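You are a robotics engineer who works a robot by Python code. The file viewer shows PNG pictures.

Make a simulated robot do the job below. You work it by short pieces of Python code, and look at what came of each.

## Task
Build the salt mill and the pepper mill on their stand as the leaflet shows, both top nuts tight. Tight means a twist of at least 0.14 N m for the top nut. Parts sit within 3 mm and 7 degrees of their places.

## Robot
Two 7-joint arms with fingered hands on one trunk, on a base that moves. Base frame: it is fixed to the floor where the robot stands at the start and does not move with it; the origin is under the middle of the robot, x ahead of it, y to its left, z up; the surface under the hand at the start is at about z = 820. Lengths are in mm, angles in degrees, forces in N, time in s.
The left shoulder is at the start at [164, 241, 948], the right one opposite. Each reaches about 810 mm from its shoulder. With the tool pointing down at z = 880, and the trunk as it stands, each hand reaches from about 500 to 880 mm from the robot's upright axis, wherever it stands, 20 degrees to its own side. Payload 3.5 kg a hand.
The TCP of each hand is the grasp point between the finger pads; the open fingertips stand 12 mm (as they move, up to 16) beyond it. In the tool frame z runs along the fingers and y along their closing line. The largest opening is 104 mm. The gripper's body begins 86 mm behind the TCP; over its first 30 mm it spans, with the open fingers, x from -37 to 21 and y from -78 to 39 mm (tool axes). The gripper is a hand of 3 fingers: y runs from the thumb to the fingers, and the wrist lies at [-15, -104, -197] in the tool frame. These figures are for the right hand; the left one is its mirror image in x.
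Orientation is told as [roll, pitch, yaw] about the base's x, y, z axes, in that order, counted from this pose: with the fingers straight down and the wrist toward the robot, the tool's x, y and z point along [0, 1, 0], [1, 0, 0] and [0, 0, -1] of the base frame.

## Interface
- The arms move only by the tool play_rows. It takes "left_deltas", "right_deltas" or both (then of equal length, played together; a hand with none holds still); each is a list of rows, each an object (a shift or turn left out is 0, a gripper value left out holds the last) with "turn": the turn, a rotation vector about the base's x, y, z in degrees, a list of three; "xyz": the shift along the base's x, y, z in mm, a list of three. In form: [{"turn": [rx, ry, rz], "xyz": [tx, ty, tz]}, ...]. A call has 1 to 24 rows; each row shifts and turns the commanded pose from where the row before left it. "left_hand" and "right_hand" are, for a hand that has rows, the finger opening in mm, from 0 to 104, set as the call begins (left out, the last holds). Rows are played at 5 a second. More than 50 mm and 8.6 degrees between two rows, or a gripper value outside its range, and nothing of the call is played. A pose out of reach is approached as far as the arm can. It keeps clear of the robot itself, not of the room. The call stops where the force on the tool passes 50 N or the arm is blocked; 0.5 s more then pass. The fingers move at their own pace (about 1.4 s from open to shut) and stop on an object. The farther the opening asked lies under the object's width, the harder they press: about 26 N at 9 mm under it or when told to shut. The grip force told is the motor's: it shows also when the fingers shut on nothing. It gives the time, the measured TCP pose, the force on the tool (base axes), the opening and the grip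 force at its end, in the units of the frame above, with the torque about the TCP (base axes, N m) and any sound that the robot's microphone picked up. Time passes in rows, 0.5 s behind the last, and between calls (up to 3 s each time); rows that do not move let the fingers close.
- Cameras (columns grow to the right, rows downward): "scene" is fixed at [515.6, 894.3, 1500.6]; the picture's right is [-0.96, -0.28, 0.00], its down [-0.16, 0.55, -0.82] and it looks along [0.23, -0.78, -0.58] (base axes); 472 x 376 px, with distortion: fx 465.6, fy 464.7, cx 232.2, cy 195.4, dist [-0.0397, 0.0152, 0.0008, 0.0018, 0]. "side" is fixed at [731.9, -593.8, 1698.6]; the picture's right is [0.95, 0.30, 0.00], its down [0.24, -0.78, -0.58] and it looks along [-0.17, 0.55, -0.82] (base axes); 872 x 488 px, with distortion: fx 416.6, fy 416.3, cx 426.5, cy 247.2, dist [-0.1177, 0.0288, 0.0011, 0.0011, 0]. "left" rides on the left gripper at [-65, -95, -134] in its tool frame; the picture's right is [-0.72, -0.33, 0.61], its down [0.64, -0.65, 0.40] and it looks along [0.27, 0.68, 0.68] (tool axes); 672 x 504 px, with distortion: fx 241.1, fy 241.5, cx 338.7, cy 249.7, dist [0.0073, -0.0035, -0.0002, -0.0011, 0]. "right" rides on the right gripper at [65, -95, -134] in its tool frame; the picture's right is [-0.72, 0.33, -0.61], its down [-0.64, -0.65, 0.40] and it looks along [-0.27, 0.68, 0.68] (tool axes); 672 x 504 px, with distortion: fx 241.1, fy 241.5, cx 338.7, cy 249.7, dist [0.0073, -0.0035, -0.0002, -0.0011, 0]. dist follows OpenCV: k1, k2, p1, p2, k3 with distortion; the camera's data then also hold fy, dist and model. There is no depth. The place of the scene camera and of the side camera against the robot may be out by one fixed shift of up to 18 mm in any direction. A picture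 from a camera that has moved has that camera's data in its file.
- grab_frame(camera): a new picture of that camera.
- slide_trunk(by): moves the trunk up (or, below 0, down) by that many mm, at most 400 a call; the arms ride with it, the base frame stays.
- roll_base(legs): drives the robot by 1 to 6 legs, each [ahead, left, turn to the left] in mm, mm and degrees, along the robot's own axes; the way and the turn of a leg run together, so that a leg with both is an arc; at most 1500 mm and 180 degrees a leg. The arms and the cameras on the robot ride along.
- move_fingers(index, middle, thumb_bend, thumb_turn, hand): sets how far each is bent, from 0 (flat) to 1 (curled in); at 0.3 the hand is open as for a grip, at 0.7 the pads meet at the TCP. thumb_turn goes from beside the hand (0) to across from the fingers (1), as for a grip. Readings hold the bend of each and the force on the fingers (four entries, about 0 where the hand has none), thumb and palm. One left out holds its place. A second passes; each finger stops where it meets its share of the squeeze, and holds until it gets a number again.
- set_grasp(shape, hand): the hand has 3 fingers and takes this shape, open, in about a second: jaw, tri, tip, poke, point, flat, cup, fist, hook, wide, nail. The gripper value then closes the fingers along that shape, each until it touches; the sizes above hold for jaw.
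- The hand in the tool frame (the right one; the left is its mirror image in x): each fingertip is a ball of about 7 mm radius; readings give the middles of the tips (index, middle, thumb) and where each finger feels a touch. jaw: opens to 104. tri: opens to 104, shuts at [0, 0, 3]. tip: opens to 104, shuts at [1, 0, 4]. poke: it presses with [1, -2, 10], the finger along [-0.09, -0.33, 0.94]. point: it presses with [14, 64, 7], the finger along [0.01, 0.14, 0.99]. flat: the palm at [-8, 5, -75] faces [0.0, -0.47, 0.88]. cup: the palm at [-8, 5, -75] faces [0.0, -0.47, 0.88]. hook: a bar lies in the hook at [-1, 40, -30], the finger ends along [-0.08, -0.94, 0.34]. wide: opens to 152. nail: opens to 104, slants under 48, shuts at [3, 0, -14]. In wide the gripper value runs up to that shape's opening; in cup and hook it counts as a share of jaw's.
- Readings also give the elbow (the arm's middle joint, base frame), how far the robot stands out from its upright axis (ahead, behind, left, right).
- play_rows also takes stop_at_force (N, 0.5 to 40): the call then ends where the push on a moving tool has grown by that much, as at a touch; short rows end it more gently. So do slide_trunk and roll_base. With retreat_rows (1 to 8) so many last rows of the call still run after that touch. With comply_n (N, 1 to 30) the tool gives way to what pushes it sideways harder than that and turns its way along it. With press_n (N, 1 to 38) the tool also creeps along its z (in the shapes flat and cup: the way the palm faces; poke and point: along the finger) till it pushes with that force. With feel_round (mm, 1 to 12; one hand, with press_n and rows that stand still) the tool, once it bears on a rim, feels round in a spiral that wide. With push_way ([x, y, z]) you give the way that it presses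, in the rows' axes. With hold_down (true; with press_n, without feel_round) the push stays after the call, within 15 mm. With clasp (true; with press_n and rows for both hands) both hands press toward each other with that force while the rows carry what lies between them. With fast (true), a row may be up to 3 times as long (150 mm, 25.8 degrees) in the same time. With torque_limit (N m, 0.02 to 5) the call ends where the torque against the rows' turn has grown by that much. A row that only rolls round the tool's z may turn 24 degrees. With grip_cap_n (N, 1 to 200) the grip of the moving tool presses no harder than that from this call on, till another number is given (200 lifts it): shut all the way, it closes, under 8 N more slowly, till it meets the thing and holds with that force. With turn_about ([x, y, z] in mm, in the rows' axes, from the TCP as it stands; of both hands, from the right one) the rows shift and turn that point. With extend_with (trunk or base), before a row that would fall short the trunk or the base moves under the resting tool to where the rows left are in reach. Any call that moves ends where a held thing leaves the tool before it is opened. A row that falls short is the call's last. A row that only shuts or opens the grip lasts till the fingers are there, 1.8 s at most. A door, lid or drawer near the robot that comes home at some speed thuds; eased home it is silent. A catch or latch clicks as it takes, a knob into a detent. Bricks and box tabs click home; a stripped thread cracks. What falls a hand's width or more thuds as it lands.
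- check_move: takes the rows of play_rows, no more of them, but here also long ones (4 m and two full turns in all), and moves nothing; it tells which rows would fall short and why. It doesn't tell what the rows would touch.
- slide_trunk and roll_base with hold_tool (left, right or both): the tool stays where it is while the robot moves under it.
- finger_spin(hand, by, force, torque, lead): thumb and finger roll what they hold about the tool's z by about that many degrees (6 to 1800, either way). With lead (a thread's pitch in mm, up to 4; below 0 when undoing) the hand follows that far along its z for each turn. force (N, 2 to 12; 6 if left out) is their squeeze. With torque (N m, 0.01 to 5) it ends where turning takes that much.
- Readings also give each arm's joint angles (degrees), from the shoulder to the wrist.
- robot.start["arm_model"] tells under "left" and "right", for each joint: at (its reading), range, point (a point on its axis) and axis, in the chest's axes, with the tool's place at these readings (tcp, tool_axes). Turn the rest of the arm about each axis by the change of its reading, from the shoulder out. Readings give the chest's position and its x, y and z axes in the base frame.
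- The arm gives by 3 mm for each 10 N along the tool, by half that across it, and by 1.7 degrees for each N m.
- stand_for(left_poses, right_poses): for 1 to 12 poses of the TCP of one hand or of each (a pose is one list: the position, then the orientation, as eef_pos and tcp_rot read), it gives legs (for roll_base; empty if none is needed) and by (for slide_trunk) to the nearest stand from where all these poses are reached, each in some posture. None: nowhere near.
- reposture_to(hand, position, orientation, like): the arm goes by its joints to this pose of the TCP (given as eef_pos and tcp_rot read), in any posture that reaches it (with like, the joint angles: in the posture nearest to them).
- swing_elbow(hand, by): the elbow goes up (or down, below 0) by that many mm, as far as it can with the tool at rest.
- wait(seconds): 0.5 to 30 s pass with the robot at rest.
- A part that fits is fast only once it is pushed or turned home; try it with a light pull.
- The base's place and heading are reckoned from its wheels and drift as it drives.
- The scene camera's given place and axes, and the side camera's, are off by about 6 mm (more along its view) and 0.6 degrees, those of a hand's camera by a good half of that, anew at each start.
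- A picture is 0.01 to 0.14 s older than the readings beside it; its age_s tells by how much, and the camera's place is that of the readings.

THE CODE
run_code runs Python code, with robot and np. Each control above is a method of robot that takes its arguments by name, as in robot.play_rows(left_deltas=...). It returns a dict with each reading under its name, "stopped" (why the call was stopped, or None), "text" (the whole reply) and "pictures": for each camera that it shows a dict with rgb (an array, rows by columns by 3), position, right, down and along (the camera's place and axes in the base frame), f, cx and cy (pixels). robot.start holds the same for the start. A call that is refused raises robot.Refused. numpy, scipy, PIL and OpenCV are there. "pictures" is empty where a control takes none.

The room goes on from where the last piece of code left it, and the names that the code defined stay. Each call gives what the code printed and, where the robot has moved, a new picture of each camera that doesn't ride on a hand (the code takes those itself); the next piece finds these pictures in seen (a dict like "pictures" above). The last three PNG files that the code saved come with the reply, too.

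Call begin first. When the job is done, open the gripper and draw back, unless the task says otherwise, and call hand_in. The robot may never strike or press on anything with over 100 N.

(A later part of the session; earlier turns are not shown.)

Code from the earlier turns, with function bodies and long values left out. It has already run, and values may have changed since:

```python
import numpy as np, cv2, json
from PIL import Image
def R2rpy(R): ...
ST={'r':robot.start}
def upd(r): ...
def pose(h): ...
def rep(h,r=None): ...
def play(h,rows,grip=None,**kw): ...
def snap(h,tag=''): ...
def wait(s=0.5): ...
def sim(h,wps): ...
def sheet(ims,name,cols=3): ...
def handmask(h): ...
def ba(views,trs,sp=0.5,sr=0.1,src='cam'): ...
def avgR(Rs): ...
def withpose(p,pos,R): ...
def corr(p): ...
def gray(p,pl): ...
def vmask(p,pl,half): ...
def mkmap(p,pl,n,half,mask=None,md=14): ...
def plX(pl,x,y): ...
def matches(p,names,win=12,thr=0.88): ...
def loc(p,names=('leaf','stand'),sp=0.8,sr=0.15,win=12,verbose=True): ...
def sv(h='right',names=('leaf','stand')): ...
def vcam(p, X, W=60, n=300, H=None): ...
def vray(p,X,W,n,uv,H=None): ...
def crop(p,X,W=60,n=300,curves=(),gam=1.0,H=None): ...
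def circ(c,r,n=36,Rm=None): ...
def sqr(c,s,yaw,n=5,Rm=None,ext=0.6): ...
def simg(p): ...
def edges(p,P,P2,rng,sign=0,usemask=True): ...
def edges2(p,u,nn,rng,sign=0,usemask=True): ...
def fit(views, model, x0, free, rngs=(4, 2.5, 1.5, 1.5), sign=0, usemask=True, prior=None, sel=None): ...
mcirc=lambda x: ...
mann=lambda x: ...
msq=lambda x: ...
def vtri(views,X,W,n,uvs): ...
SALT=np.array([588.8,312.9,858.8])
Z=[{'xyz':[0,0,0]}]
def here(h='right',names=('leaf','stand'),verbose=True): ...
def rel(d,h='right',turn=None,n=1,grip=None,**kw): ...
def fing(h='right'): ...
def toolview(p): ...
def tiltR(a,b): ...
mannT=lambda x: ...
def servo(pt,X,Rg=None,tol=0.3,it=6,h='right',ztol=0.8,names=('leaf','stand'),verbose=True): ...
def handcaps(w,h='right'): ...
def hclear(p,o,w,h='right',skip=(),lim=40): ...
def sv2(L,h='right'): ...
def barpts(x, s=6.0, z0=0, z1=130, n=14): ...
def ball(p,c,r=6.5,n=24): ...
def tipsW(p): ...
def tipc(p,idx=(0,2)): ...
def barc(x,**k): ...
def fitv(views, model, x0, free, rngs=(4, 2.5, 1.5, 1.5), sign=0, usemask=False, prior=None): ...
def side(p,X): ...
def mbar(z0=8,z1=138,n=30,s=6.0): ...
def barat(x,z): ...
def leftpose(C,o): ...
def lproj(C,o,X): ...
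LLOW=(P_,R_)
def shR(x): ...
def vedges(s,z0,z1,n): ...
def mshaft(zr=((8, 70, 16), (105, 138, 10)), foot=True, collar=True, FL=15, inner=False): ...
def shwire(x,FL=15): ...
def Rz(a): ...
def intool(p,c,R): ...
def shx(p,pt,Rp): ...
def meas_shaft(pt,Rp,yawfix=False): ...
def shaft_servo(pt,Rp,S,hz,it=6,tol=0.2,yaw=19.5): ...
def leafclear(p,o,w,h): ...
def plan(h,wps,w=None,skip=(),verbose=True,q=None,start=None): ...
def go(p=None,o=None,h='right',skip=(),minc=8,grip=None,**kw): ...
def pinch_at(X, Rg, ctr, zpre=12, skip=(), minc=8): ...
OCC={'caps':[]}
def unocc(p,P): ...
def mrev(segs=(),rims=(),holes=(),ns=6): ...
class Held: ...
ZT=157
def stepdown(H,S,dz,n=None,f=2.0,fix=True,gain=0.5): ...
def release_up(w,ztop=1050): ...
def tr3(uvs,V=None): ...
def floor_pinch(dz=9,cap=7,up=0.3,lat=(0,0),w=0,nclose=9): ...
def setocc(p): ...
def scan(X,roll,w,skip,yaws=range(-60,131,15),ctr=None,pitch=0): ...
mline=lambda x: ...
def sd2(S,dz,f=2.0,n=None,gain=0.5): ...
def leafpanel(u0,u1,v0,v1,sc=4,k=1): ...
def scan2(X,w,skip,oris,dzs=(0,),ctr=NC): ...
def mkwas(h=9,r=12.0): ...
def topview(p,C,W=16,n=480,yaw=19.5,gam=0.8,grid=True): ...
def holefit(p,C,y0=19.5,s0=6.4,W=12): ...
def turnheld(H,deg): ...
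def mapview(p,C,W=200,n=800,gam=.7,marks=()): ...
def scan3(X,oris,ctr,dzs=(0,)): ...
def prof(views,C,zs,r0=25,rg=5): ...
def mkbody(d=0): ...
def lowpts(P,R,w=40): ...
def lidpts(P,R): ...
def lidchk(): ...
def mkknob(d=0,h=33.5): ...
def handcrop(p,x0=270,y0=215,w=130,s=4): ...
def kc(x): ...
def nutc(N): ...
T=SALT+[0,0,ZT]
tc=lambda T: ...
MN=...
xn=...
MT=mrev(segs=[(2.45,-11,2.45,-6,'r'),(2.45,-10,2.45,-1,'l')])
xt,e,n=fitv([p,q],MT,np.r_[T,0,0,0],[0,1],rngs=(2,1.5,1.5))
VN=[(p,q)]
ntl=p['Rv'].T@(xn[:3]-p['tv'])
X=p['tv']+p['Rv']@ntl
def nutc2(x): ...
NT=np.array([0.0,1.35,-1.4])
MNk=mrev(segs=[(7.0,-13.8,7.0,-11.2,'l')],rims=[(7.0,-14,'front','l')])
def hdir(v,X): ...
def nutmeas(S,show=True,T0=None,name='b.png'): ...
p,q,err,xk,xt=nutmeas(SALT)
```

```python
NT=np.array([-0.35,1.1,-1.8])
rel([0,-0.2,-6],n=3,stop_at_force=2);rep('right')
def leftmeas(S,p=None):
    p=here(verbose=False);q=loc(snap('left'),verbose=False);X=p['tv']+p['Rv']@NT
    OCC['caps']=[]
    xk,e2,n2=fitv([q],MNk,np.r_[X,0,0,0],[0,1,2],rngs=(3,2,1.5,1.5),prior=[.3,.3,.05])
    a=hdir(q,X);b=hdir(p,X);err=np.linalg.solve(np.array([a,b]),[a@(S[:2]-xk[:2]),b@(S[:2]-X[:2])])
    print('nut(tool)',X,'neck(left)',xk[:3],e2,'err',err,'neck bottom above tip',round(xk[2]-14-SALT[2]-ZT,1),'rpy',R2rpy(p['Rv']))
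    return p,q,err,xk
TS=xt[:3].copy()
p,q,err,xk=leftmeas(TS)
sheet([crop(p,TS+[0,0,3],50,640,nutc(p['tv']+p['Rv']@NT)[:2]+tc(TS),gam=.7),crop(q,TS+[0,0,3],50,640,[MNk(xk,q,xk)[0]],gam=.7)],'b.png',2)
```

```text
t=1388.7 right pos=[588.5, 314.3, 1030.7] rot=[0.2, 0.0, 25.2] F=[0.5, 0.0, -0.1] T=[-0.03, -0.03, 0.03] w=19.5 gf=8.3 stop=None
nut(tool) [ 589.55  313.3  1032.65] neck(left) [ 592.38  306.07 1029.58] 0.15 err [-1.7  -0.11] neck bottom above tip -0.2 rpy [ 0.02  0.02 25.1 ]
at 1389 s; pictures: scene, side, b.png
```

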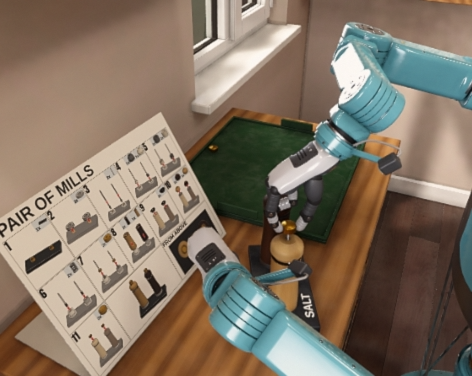

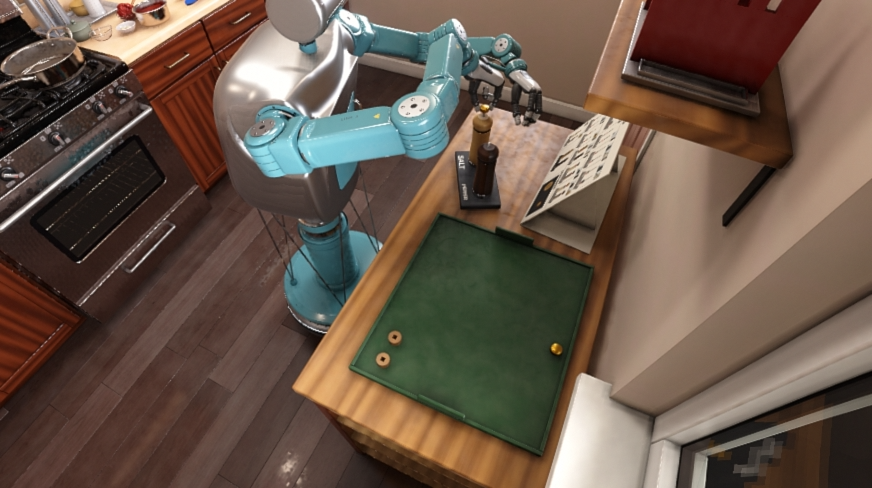

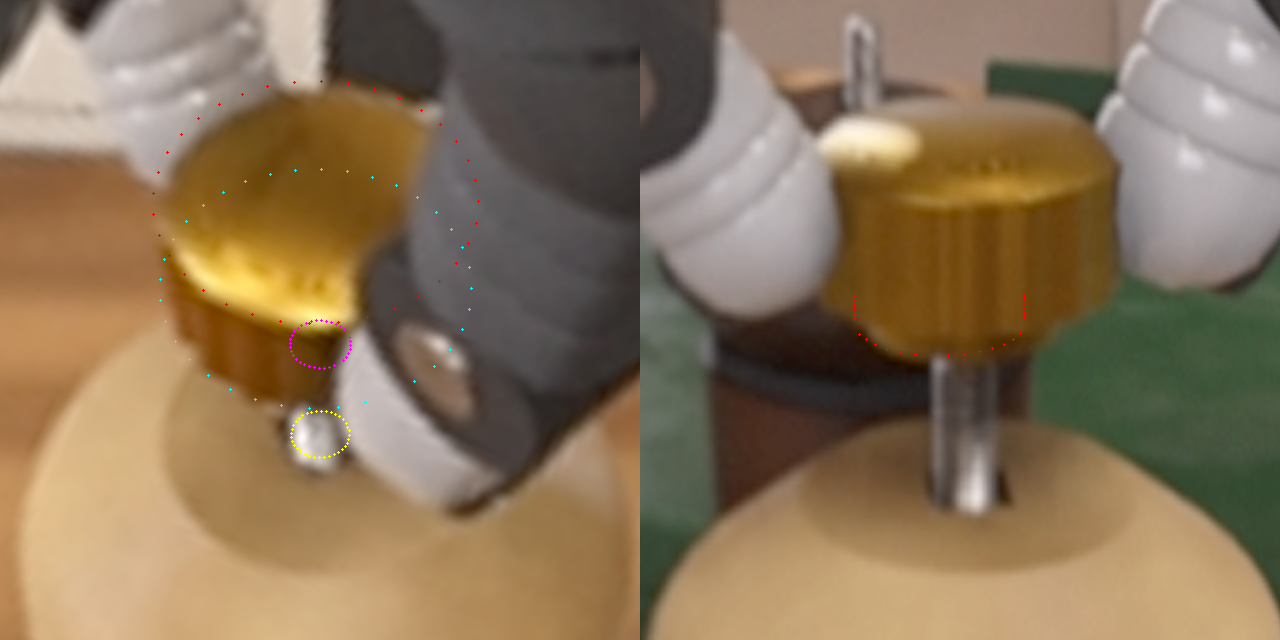

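```python
r=rel([0,0,-7],n=10,stop_at_force=1.5);rep('right');fing();print(r['text'][-600:])
def nview(TS,dz=0,name='b.png',W=50):
    p=here(verbose=False);q=loc(snap('left'),verbose=False);X=p['tv']+p['Rv']@NT
    print('tool nut',X,'-TS',X-TS,'rpy',R2rpy(p['Rv']),'F',ST['r']['right_force'],'T',ST['r']['right_ft_torque'])
    sheet([crop(p,TS+[0,0,dz],W,640,gam=.7),crop(q,TS+[0,0,dz],W,640,gam=.7)],name,2);return p,q
p,q=nview(TS)
```

```text
t=1391.4 right pos=[587.5, 314.2, 1023.6] rot=[0.2, 0.0, 25.2] F=[-0.1, 0.5, -0.2] T=[0.0, 0.01, 0.01] w=19.5 gf=7.8 stop=None
w 19.5 gf 7.8 ff [7.2, 0.0, 0.0, 0.1, 7.3, 0.1] tips [[0.0, 17.2, 3.1], [-9.2, -3.3, -59.1], [-0.2, -16.0, 3.0]] ['right_touch: [[0.3, 13.6, 2.7], -, [-0.5, -11.6, 2.8]]']
inger forces: [7.2, 0.0, 0.0, 0.1, 7.3, 0.1]
right_fingertips: [[0.0, 17.2, 3.1], [-9.2, -3.3, -59.1], [-0.2, -16.0, 3.0]]
right_touch: [[0.3, 13.6, 2.7], -, [-0.5, -11.6, 2.8]]
right_joint angles: [113.0, 3.1, -86.9, 94.5, 66.4, -84.4, 77.9]
right_elbow: [530.0, -21.4, 1201.8]
right joints allow a turn about the tool's z of: [70.0, -120.0]
trunk travel left (down, up): [-235.0, 519.0]
robot x, y, heading: [113.4, 134.8, 10.2]
stands out: [657.0, 240.0, 492.0, 300.0]
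chest position: [180.9, 148.4, 1139.4]
chest axes: [[0.9673, 0.1711, -0.1873], [-0.1742, 0.9847, 0.0], [0.1844, 0.0326, 0.9823]]
tool nut [ 589.29  312.73 1025.35] -TS [ 0.27 -0.29  9.55] rpy [-0.05  0.07 25.13] F [-1.7, 0.1, -0.2] T [0.0, -0.01, 0.02]
at 1392 s; pictures: scene, side, b.png
```

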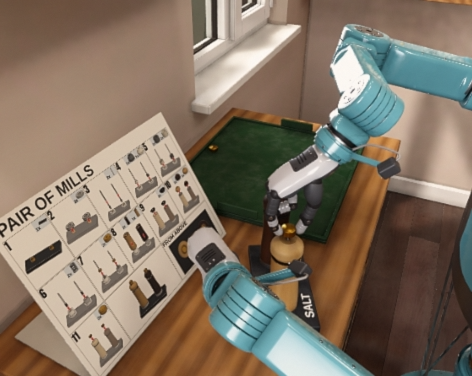

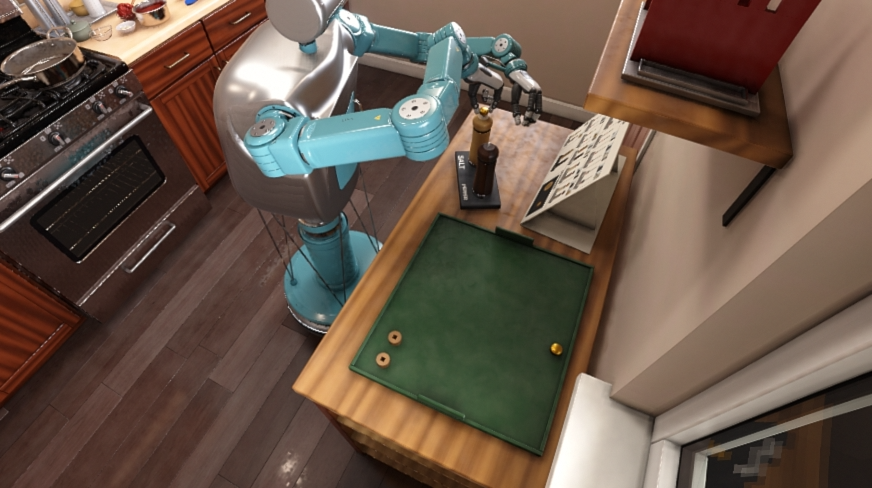

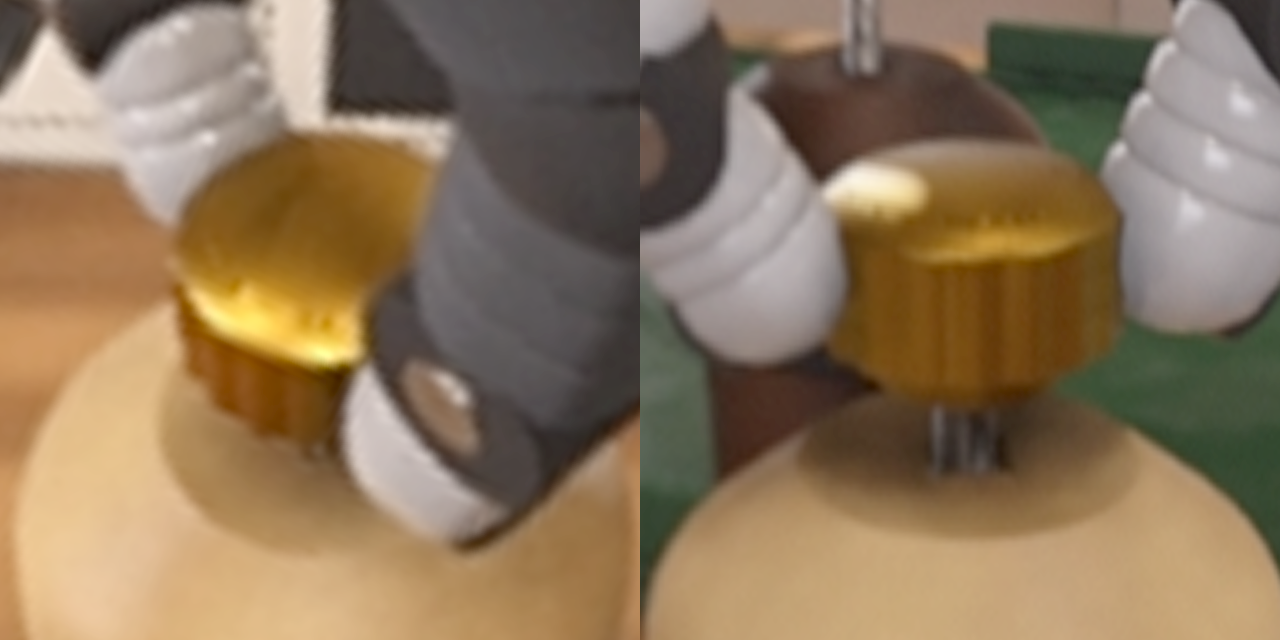

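```python
r=rel([0.2,0.1,-5],n=10,stop_at_force=1.5);rep('right');fing()
p,q=nview(TS)
```

```text
t=1394.5 right pos=[588.0, 313.2, 1019.1] rot=[0.2, 0.0, 25.2] F=[-1.0, 0.9, 0.9] T=[-0.02, -0.03, 0.0] w=20.2 gf=7.6 stop=stopped in row 10 (right hand): the force on the tool changed by as much as was asked; the commanded pose now lies on the row's line, as far along as the tool got
w 20.2 gf 7.6 ff [7.5, 0.1, 0.0, 0.0, 7.5, 0.0] tips [[0.0, 17.2, 3.1], [-9.2, -3.3, -59.1], [-0.2, -16.0, 3.0]] ['right_touch: [[0.0, 13.3, 2.9], -, [-0.6, -10.7, 2.6]]']
tool nut [ 589.08  312.93 1021.34] -TS [ 0.06 -0.1   5.54] rpy [-0.06 -0.01 25.09] F [0.4, -0.4, 0.4] T [0.02, 0.02, -0.02]
at 1395 s; pictures: scene, side, b.png
```

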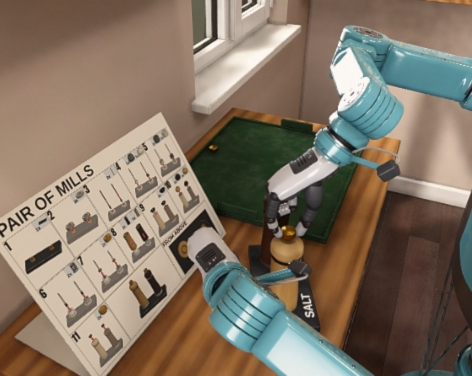

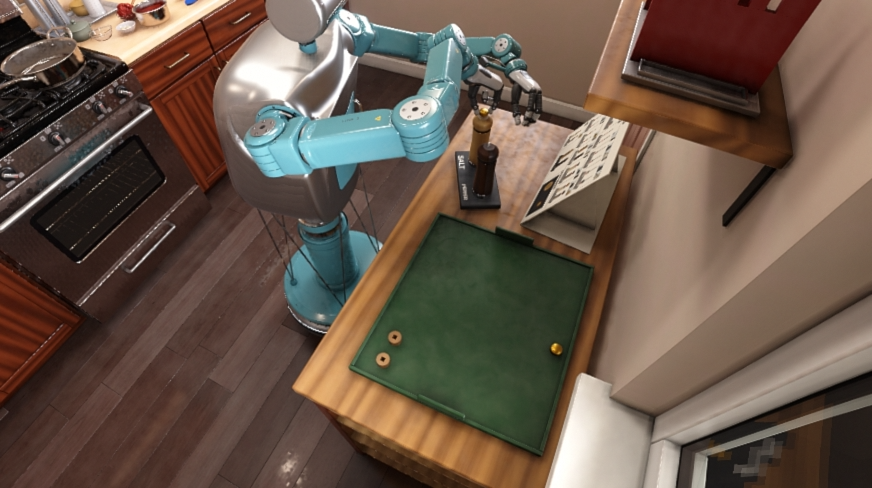

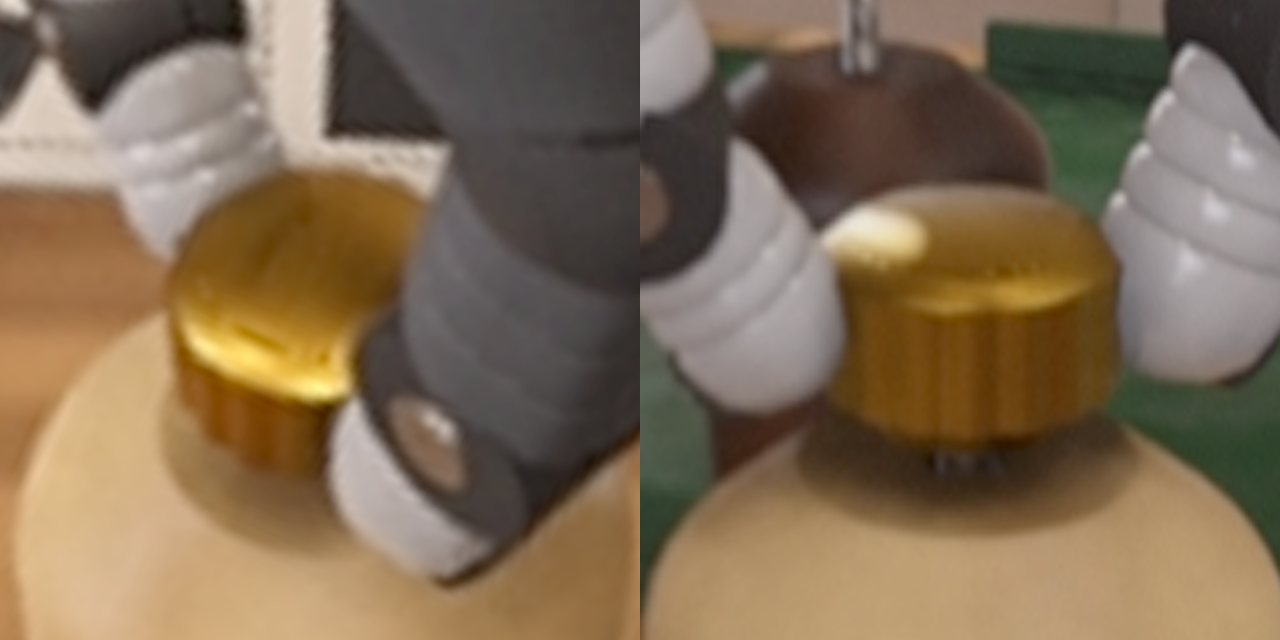

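```python
pl,Rl=pose('left');print(pl,LLOW[0],R2rpy(LLOW[1]))
print(plan('left',[(pl-[0,0,62],Rl)],10,()))
```

```text
[688.3 362.2 974.9] [680.4  387.38 870.52] [-30. -25. -25.]
 plan [688. 362. 913.] err 0 q [ 57.  37. -40.  81. 102. -51. -24.] {}
(64, 0)
at 1395 s; pictures: none, as the robot has not moved
```

```python
go(pl-[0,0,63],Rl,h='left',step=15);rep('right')
LNUT=(pose('left')[0].copy(),Rl)
p,q=nview(TS,dz=-4);print(q['position'])
Image.fromarray(q['rgb']).save('a.png')
```

```text
go left [688.4, 362.4, 910.5] [-30.3, -25.2, -28.1] F=[0.1, -0.9, -0.5] clr=64 elbow=[321.7, 582.8, 975.4] w=10.3
t=1396.4 right pos=[588.1, 313.2, 1019.3] rot=[0.2, 0.0, 25.2] F=[0.0, -0.1, 1.4] T=[0.02, 0.0, -0.02] w=19.8 gf=7.8 stop=None
tool nut [ 589.08  312.74 1021.51] -TS [ 0.06 -0.29  5.71] rpy [-0.02 -0.07 25.07] F [-0.1, 0.8, 0.8] T [0.02, 0.0, 0.03]
[ 559.49  441.78 1009.2 ]
at 1397 s; pictures: scene, side, b.png, a.png
```

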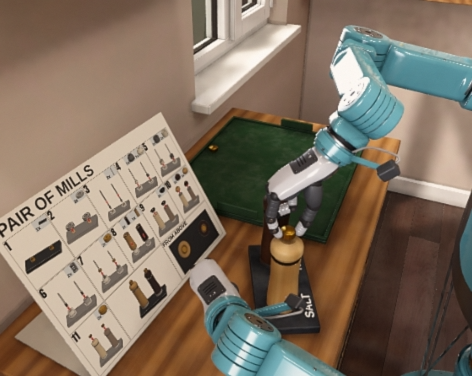

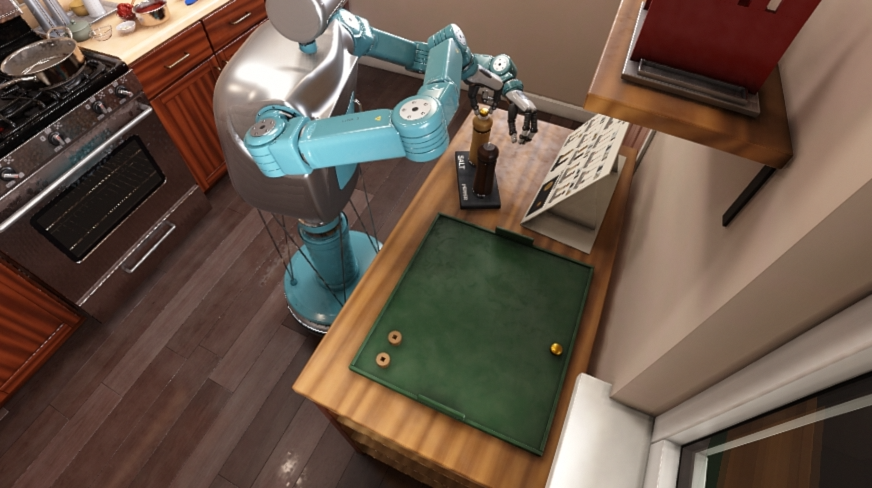

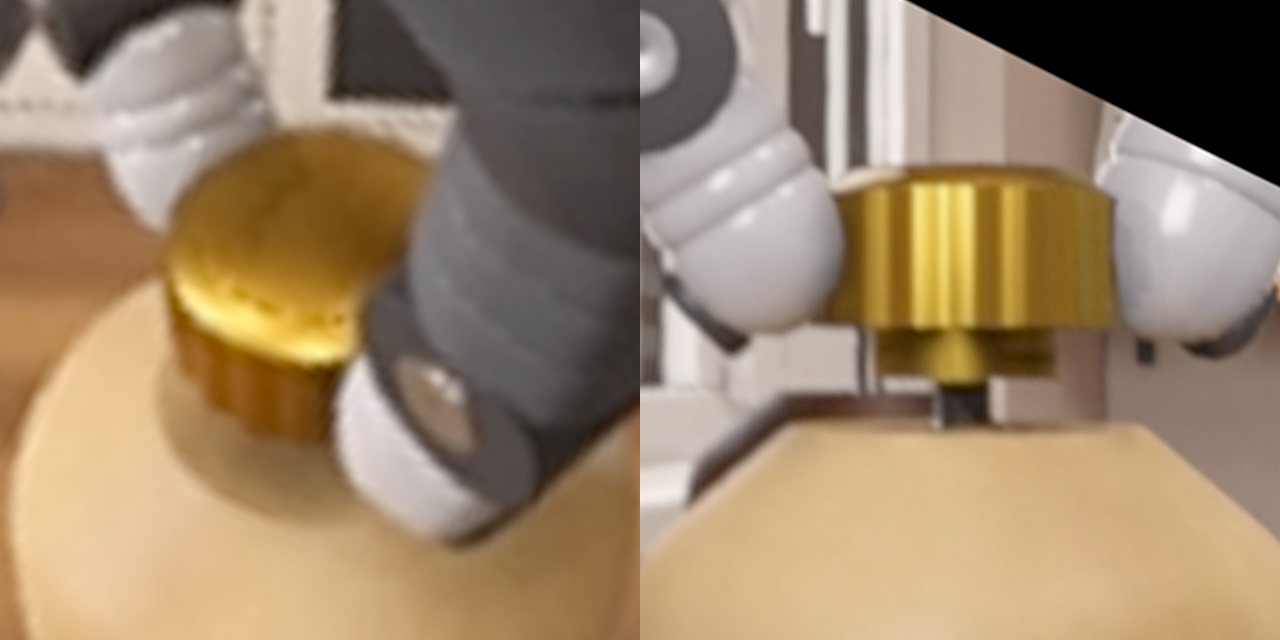

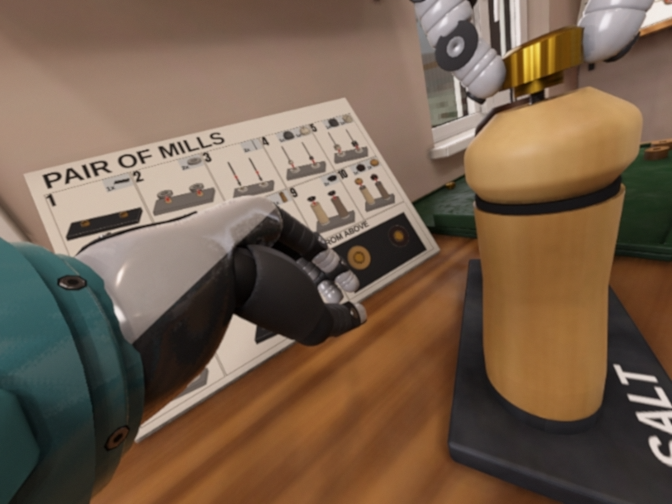

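```python
QS0=q
r=rel([0,0,-1.0],n=2,stop_at_force=1.5);rep('right')
r=upd(robot.finger_spin(hand='right',by=360,force=6,torque=0.08,lead=0.8));print(r['text'][:700]);rep('right');fing()
p,q=nview(TS,dz=-4)
```

```text
t=1397.7 right pos=[587.9, 313.2, 1019.0] rot=[0.2, -0.1, 25.2] F=[0.8, -0.2, 2.0] T=[0.0, -0.04, 0.0] w=19.8 gf=8.1 stop=None
t: 1416.4
left_eef_pos: [688.3, 362.7, 910.7]
left_tcp_rot: [-30.3, -25.2, -28.1]
left_force: [-0.5, 0.7, 0.7]
left_ft_torque: [0.0, 0.0, -0.01]
left_grip_width: 10.3
left_gripper_force: 0.1
left_shape: jaw
left_bend: [0.66, 0.66, 0.66, 1.0]
left_finger forces: [0.1, 0.0, 0.1, 0.0, 0.0, 0.0]
left_fingertips: [[-5.3, 12.5, 3.6], [11.4, 12.6, 3.7], [0.5, -13.1, 2.4]]
left_joint angles: [56.7, 36.6, -39.1, 80.6, 101.8, -51.0, -23.9]
left_elbow: [324.7, 586.7, 973.9]
right_eef_pos: [586.6, 313.2, 1016.9]
right_tcp_rot: [0.1, 0.0, 25.2]
right_force: [0.4, -0.2, -0.6]
right_ft_torque: [-0.01, -0.03, -0.03]
right_grip_width: 27.7
right_gripper_force: 0.1
right_shape: tip
right_bend: [0.6, 0.96, 0.6
t=1416.4 right pos=[586.6, 313.2, 1016.9] rot=[0.1, 0.0, 25.2] F=[0.4, -0.2, -0.6] T=[-0.01, -0.03, -0.03] w=27.7 gf=0.1 stop=None
w 27.7 gf 0.1 ff [0.0, 0.0, 0.1, 0.0, 0.0, 0.1] tips [[6.9, 21.3, 4.6], [-9.5, -2.9, -52.0], [-6.4, -18.7, 2.6]] []
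tool nut [ 588.86  312.86 1019.32] -TS [-0.16 -0.17  3.52] rpy [-0.05 -0.07 25.09] F [0.6, 0.2, -0.5] T [0.0, 0.03, 0.0]
at 1417 s; pictures: scene, side, b.png
```

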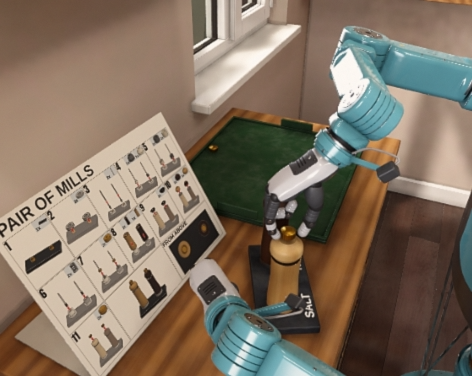

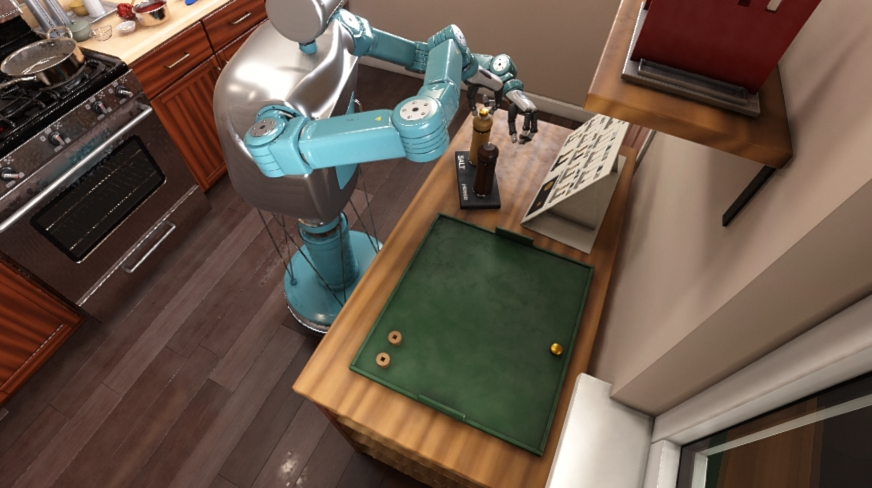

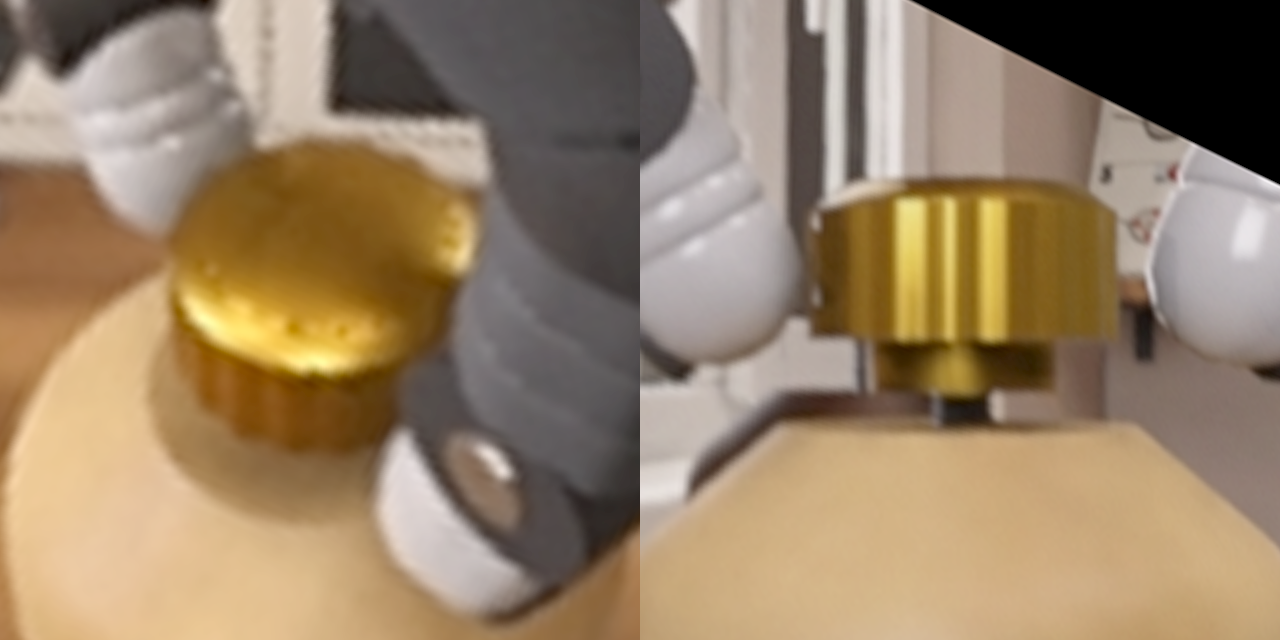

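```python
print([k for k in r.keys()]);print(r['text'][1100:])
def gapm(q,TS):
    im,pj=vcam(q,TS-[0,0,8],40,800);g=im.astype(float);out=[]
    for dx in (-10,10):
        pass
    return im
sheet([crop(v,TS+[0,0,-30],130,800) for v in (QS0,q)],'b.png',2)
```

```text
['stopped', 'text', 't', 'left_eef_pos', 'left_tcp_rot', 'left_force', 'left_ft_torque', 'left_grip_width', 'left_gripper_force', 'left_shape', 'left_bend', 'left_finger forces', 'left_fingertips', 'left_joint angles', 'left_elbow', 'right_eef_pos', 'right_tcp_rot', 'right_force', 'right_ft_torque', 'right_grip_width', 'right_gripper_force', 'right_shape', 'right_bend', 'right_finger forces', 'right_fingertips', 'right_joint angles', 'right_elbow', 'trunk travel left (down, up)', 'robot x, y, heading', 'stands out', 'chest position', 'chest axes', 'fingers rolled', 'strokes', 'pictures']
139.5]
chest axes: [[0.9673, 0.1711, -0.1872], [-0.1742, 0.9847, 0.0], [0.1843, 0.0326, 0.9823]]
fingers rolled: 360.0
strokes: 9
at 1417 s; pictures: b.png
```

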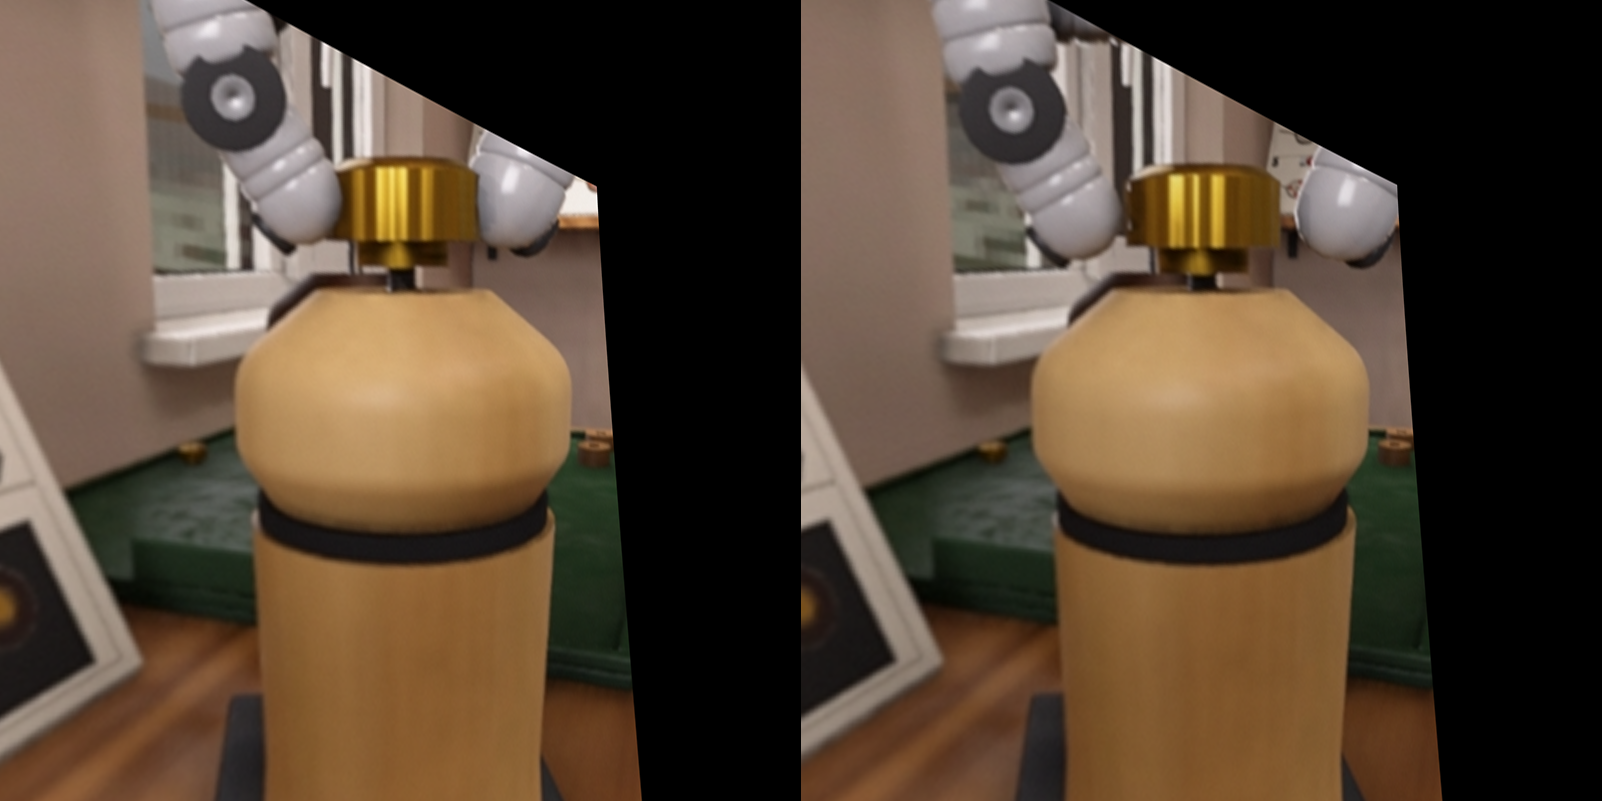

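```python
rel([0.3,0,1.5]);rep('right')
r=upd(robot.finger_spin(hand='right',by=720,force=6,torque=0.08,lead=1.0));print(r['stopped'],r['text'][-200:]);rep('right');fing()
p,q=nview(TS,dz=-4)
```

```text
t=1417.4 right pos=[586.3, 313.5, 1018.5] rot=[0.2, 0.0, 25.2] F=[0.6, 0.4, -0.1] T=[0.01, 0.0, -0.01] w=25.5 gf=0.1 stop=None
None nds out: [657.0, 240.0, 482.0, 300.0]
chest position: [180.9, 148.4, 1139.5]
chest axes: [[0.9673, 0.1711, -0.1872], [-0.1742, 0.9847, 0.0], [0.1843, 0.0326, 0.9823]]
fingers rolled: 721.0
strokes: 17
t=1453.5 right pos=[586.8, 312.5, 1016.9] rot=[0.1, 0.0, 25.2] F=[-1.1, 0.3, 0.0] T=[-0.02, 0.02, 0.03] w=24.6 gf=0.0 stop=None
w 24.6 gf 0.0 ff [0.0, 0.0, 0.0, 0.0, 0.1, 0.0] tips [[4.3, 20.5, 4.4], [-8.1, -3.3, -51.0], [-5.0, -21.1, 3.1]] []
tool nut [ 588.97  312.8  1018.67] -TS [-0.05 -0.23  2.87] rpy [-0.03 -0.03 25.09] F [0.6, 0.1, -0.5] T [0.02, -0.05, -0.01]
at 1454 s; pictures: scene, side, b.png
```

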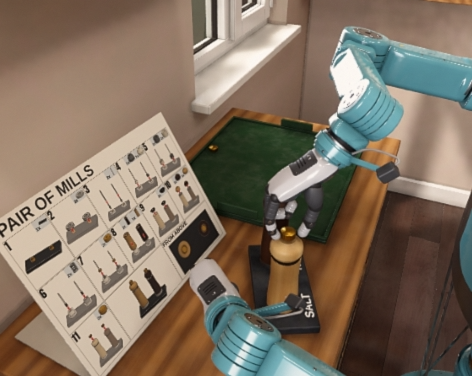

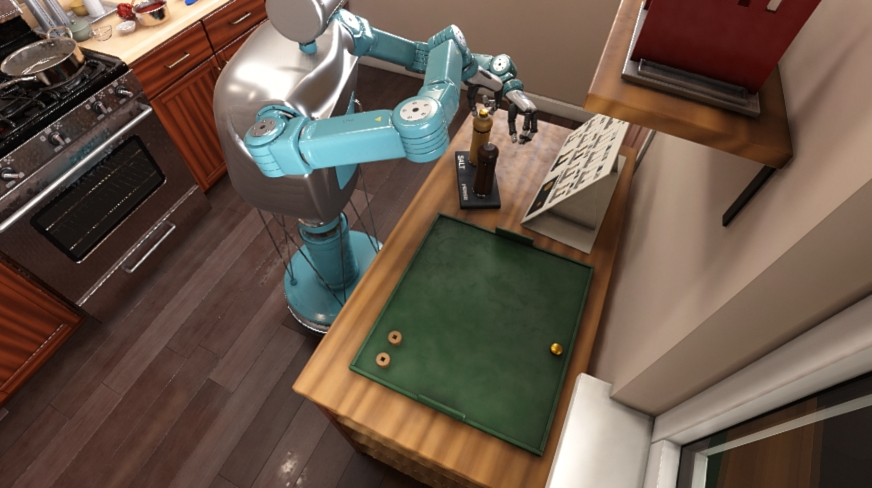

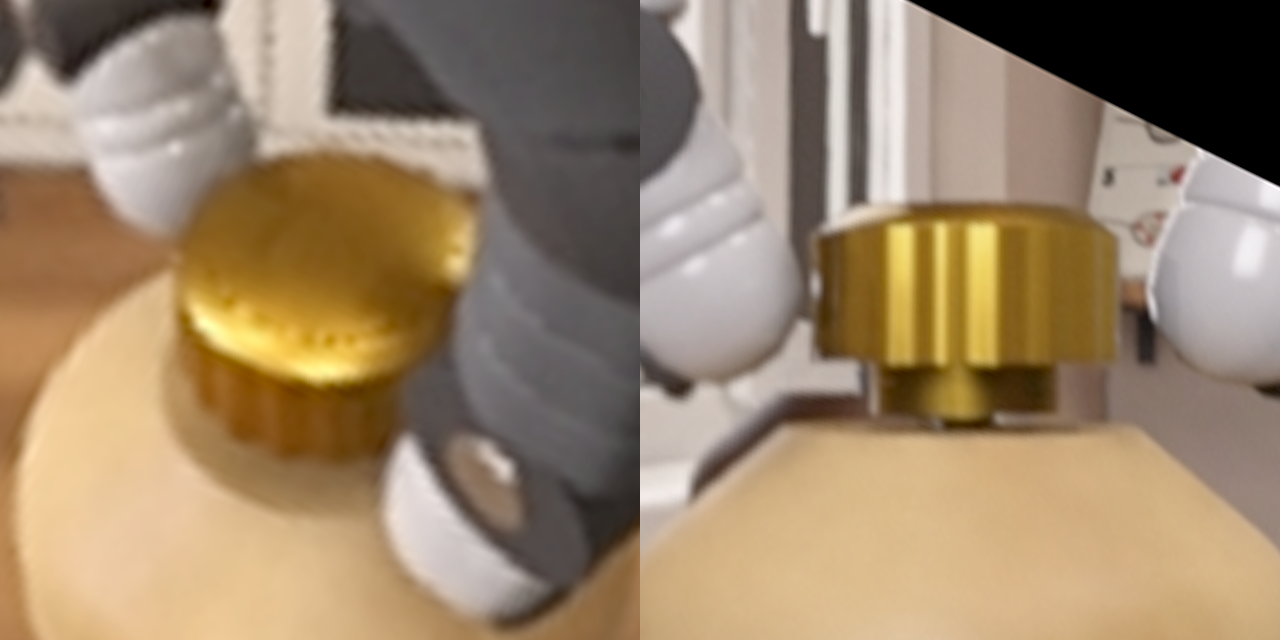

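```python
QS1=q
r=upd(robot.finger_spin(hand='right',by=540,force=6,torque=0.08,lead=0.9));print(r['stopped'],r['text'][-200:]);rep('right');fing()
p,q=nview(TS,dz=-4)
sheet([crop(v,TS+[0,0,-40],110,600) for v in (QS0,QS1,q)],'a.png',3)
```

```text
None nds out: [657.0, 240.0, 482.0, 300.0]
chest position: [180.9, 148.4, 1139.5]
chest axes: [[0.9673, 0.1711, -0.1872], [-0.1742, 0.9847, 0.0], [0.1843, 0.0326, 0.9823]]
fingers rolled: 538.0
strokes: 14
t=1484.3 right pos=[587.0, 312.6, 1015.5] rot=[0.1, 0.0, 25.2] F=[-0.3, -0.2, -0.4] T=[0.01, 0.0, 0.01] w=24.4 gf=0.0 stop=None
w 24.4 gf 0.0 ff [0.0, 0.1, 0.0, 0.0, 0.0, 0.1] tips [[6.0, 19.4, 3.2], [-9.1, -3.4, -50.9], [-5.7, -21.7, 4.2]] []
tool nut [ 589.1   312.67 1017.7 ] -TS [ 0.07 -0.36  1.9 ] rpy [-0.02 -0.03 25.08] F [0.4, 0.7, 0.5] T [0.0, 0.01, 0.0]
at 1485 s; pictures: scene, side, b.png, a.png
```

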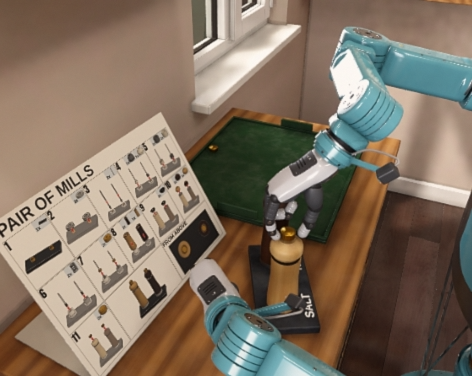

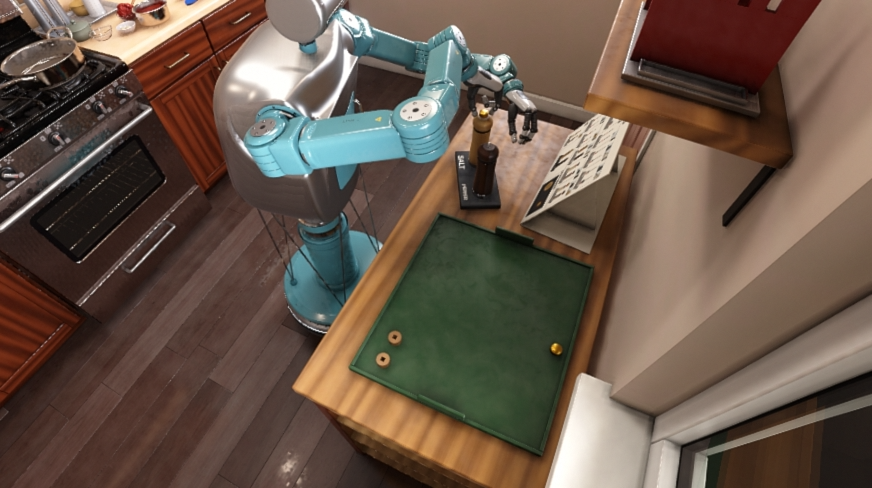

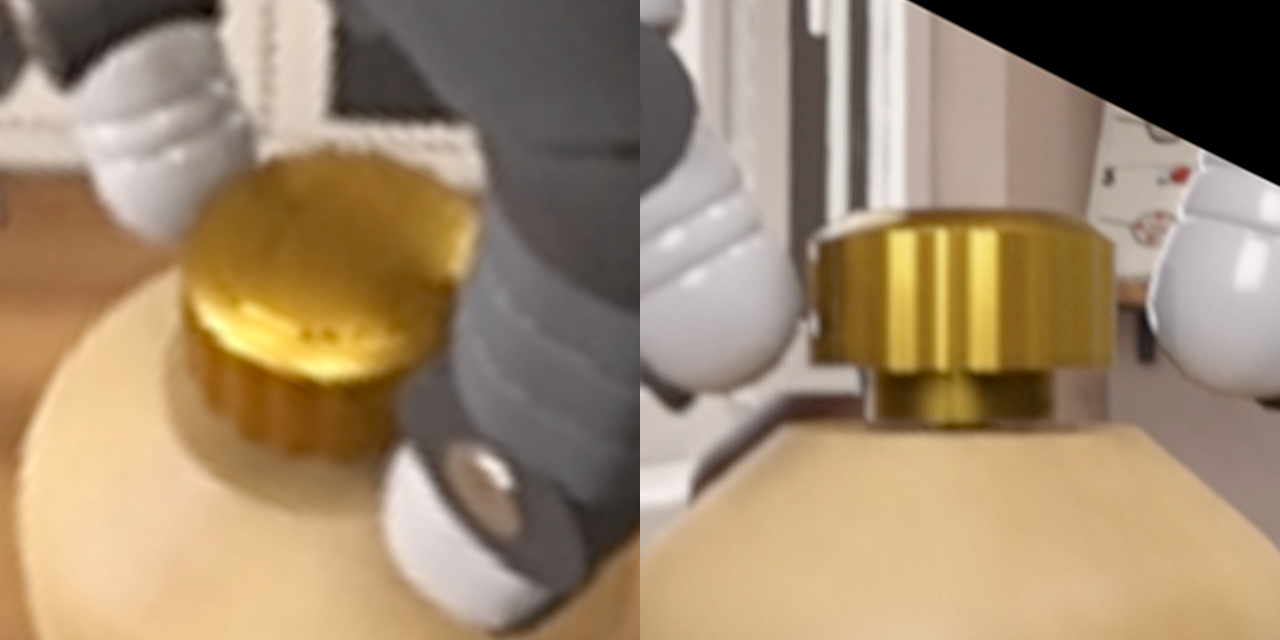

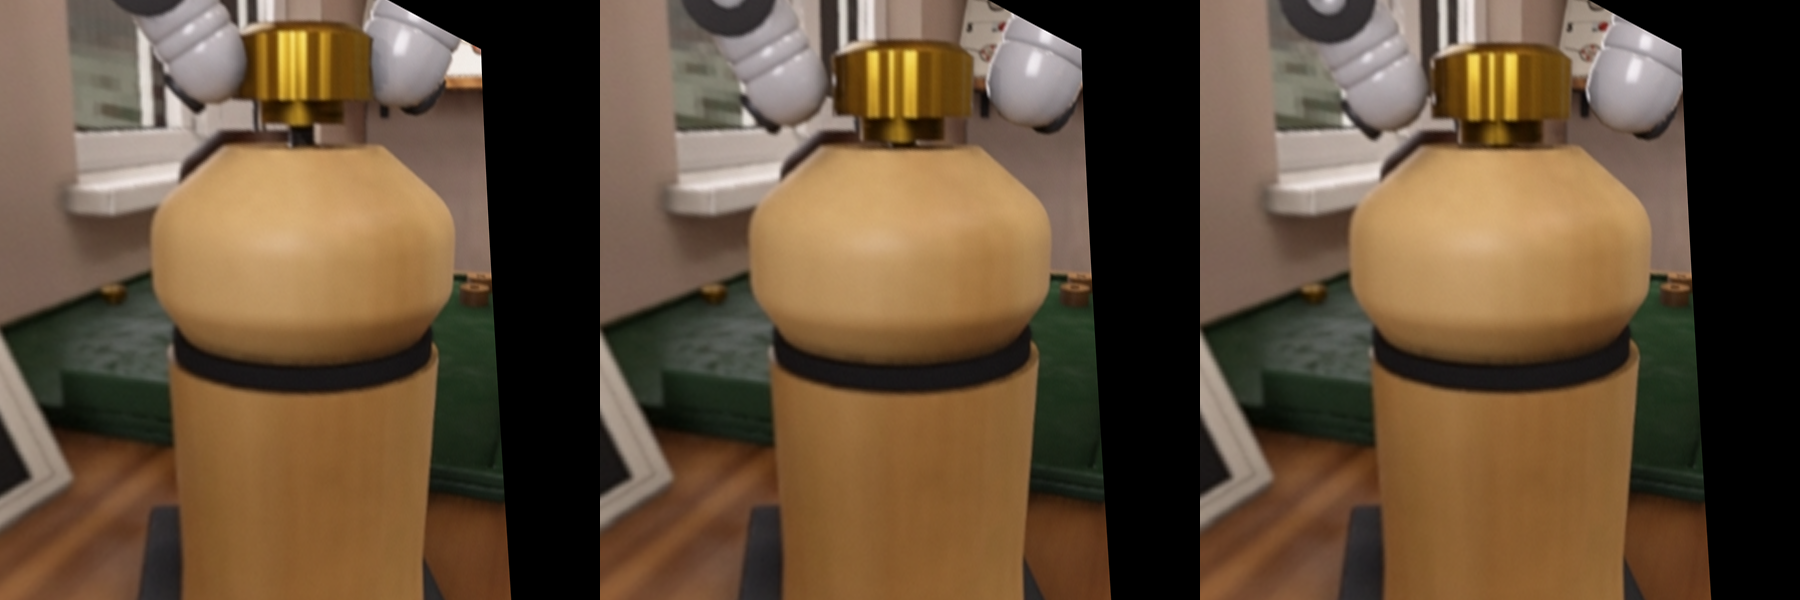

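```python
print([l for l in r['text'].split('\n') if 'sound' in l or 'heard' in l])
def tq(s=1.5,n=1):
    T=[];F=[]
    for k in range(n):
        r=wait(s);T.append(r['right_ft_torque']);F.append(r['right_force'])
    return np.mean(T,0),np.mean(F,0)
print([ (wait(1.5)['right_ft_torque'],ST['r']['right_force']) for k in range(4)])
print(ST['r']['text'][-900:])
r=play('right',Z*10,grip=0,grip_cap_n=14);rep('right');fing()
print([ (wait(1.5)['right_ft_torque'],ST['r']['right_force']) for k in range(3)])
p,q=nview(TS,dz=-4)
```

```text
[]
[([0.01, 0.01, 0.02], [0.3, -0.5, -0.2]), ([0.02, -0.02, -0.01], [0.5, -0.1, 0.2]), ([0.01, -0.03, 0.01], [-0.1, 0.2, -0.7]), ([0.03, -0.01, 0.02], [-0.5, -0.1, 0.3])]
, 12.6, 3.7], [0.5, -13.1, 2.4]]
left_joint angles: [56.7, 36.6, -39.1, 80.6, 101.8, -51.0, -23.9]
left_elbow: [324.7, 586.7, 973.9]
right_eef_pos: [586.9, 312.7, 1015.5]
right_tcp_rot: [0.1, 0.0, 25.2]
right_force: [-0.5, -0.1, 0.3]
right_mean force: [-0.13, -0.06, -0.05]
right_ft_torque: [0.03, -0.01, 0.02]
right_grip_width: 25.7
right_gripper_force: 0.0
right_shape: tip
right_bend: [0.58, 0.93, 0.61, 1.0]
right_finger forces: [0.0, 0.0, 0.0, 0.0, 0.1, 0.0]
right_fingertips: [[-0.1, 20.2, 4.4], [-8.7, -3.4, -47.5], [0.0, -22.0, 3.7]]
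right_joint angles: [112.2, 3.1, -87.4, 94.9, 65.5, -84.0, 78.5]
right_elbow: [532.6, -23.3, 1199.0]
trunk travel left (down, up): [-233.0, 521.0]
robot x, y, heading: [113.4, 134.8, 10.2]
stands out: [657.0, 240.0, 482.0, 300.0]
chest position: [180.9, 148.4, 1139.5]
chest axes: [[0.9673, 0.1711, -0.1872], [-0.1742, 0.9847, 0.0], [0.1843, 0.0326, 0.9823]]
t=1493.4 right pos=[587.1, 312.7, 1015.2] rot=[0.2, -0.1, 25.2] F=[0.2, -1.0, -0.9] T=[0.01, -0.04, 0.0] w=16.1 gf=14.2 stop=None
w 16.1 gf 14.2 ff [13.3, 0.0, 0.0, 0.0, 13.1, 0.0] tips [[0.9, 16.3, 4.9], [-9.4, -2.8, -57.6], [0.0, -15.5, 3.4]] ['right_touch: [[0.3, 12.3, 4.3], -, [-1.2, -10.9, 3.2]]']
[([0.03, -0.07, 0.0], [-0.8, 0.7, -0.5]), ([0.04, -0.05, 0.0], [-0.7, -0.5, 0.4]), ([0.03, -0.01, 0.01], [0.2, -0.1, 0.3])]
tool nut [ 589.25  312.72 1017.44] -TS [ 0.23 -0.31  1.64] rpy [-0.01 -0.03 25.08] F [0.4, 0.2, 0.2] T [0.02, -0.04, 0.01]
at 1498 s; pictures: scene, side, b.png
```

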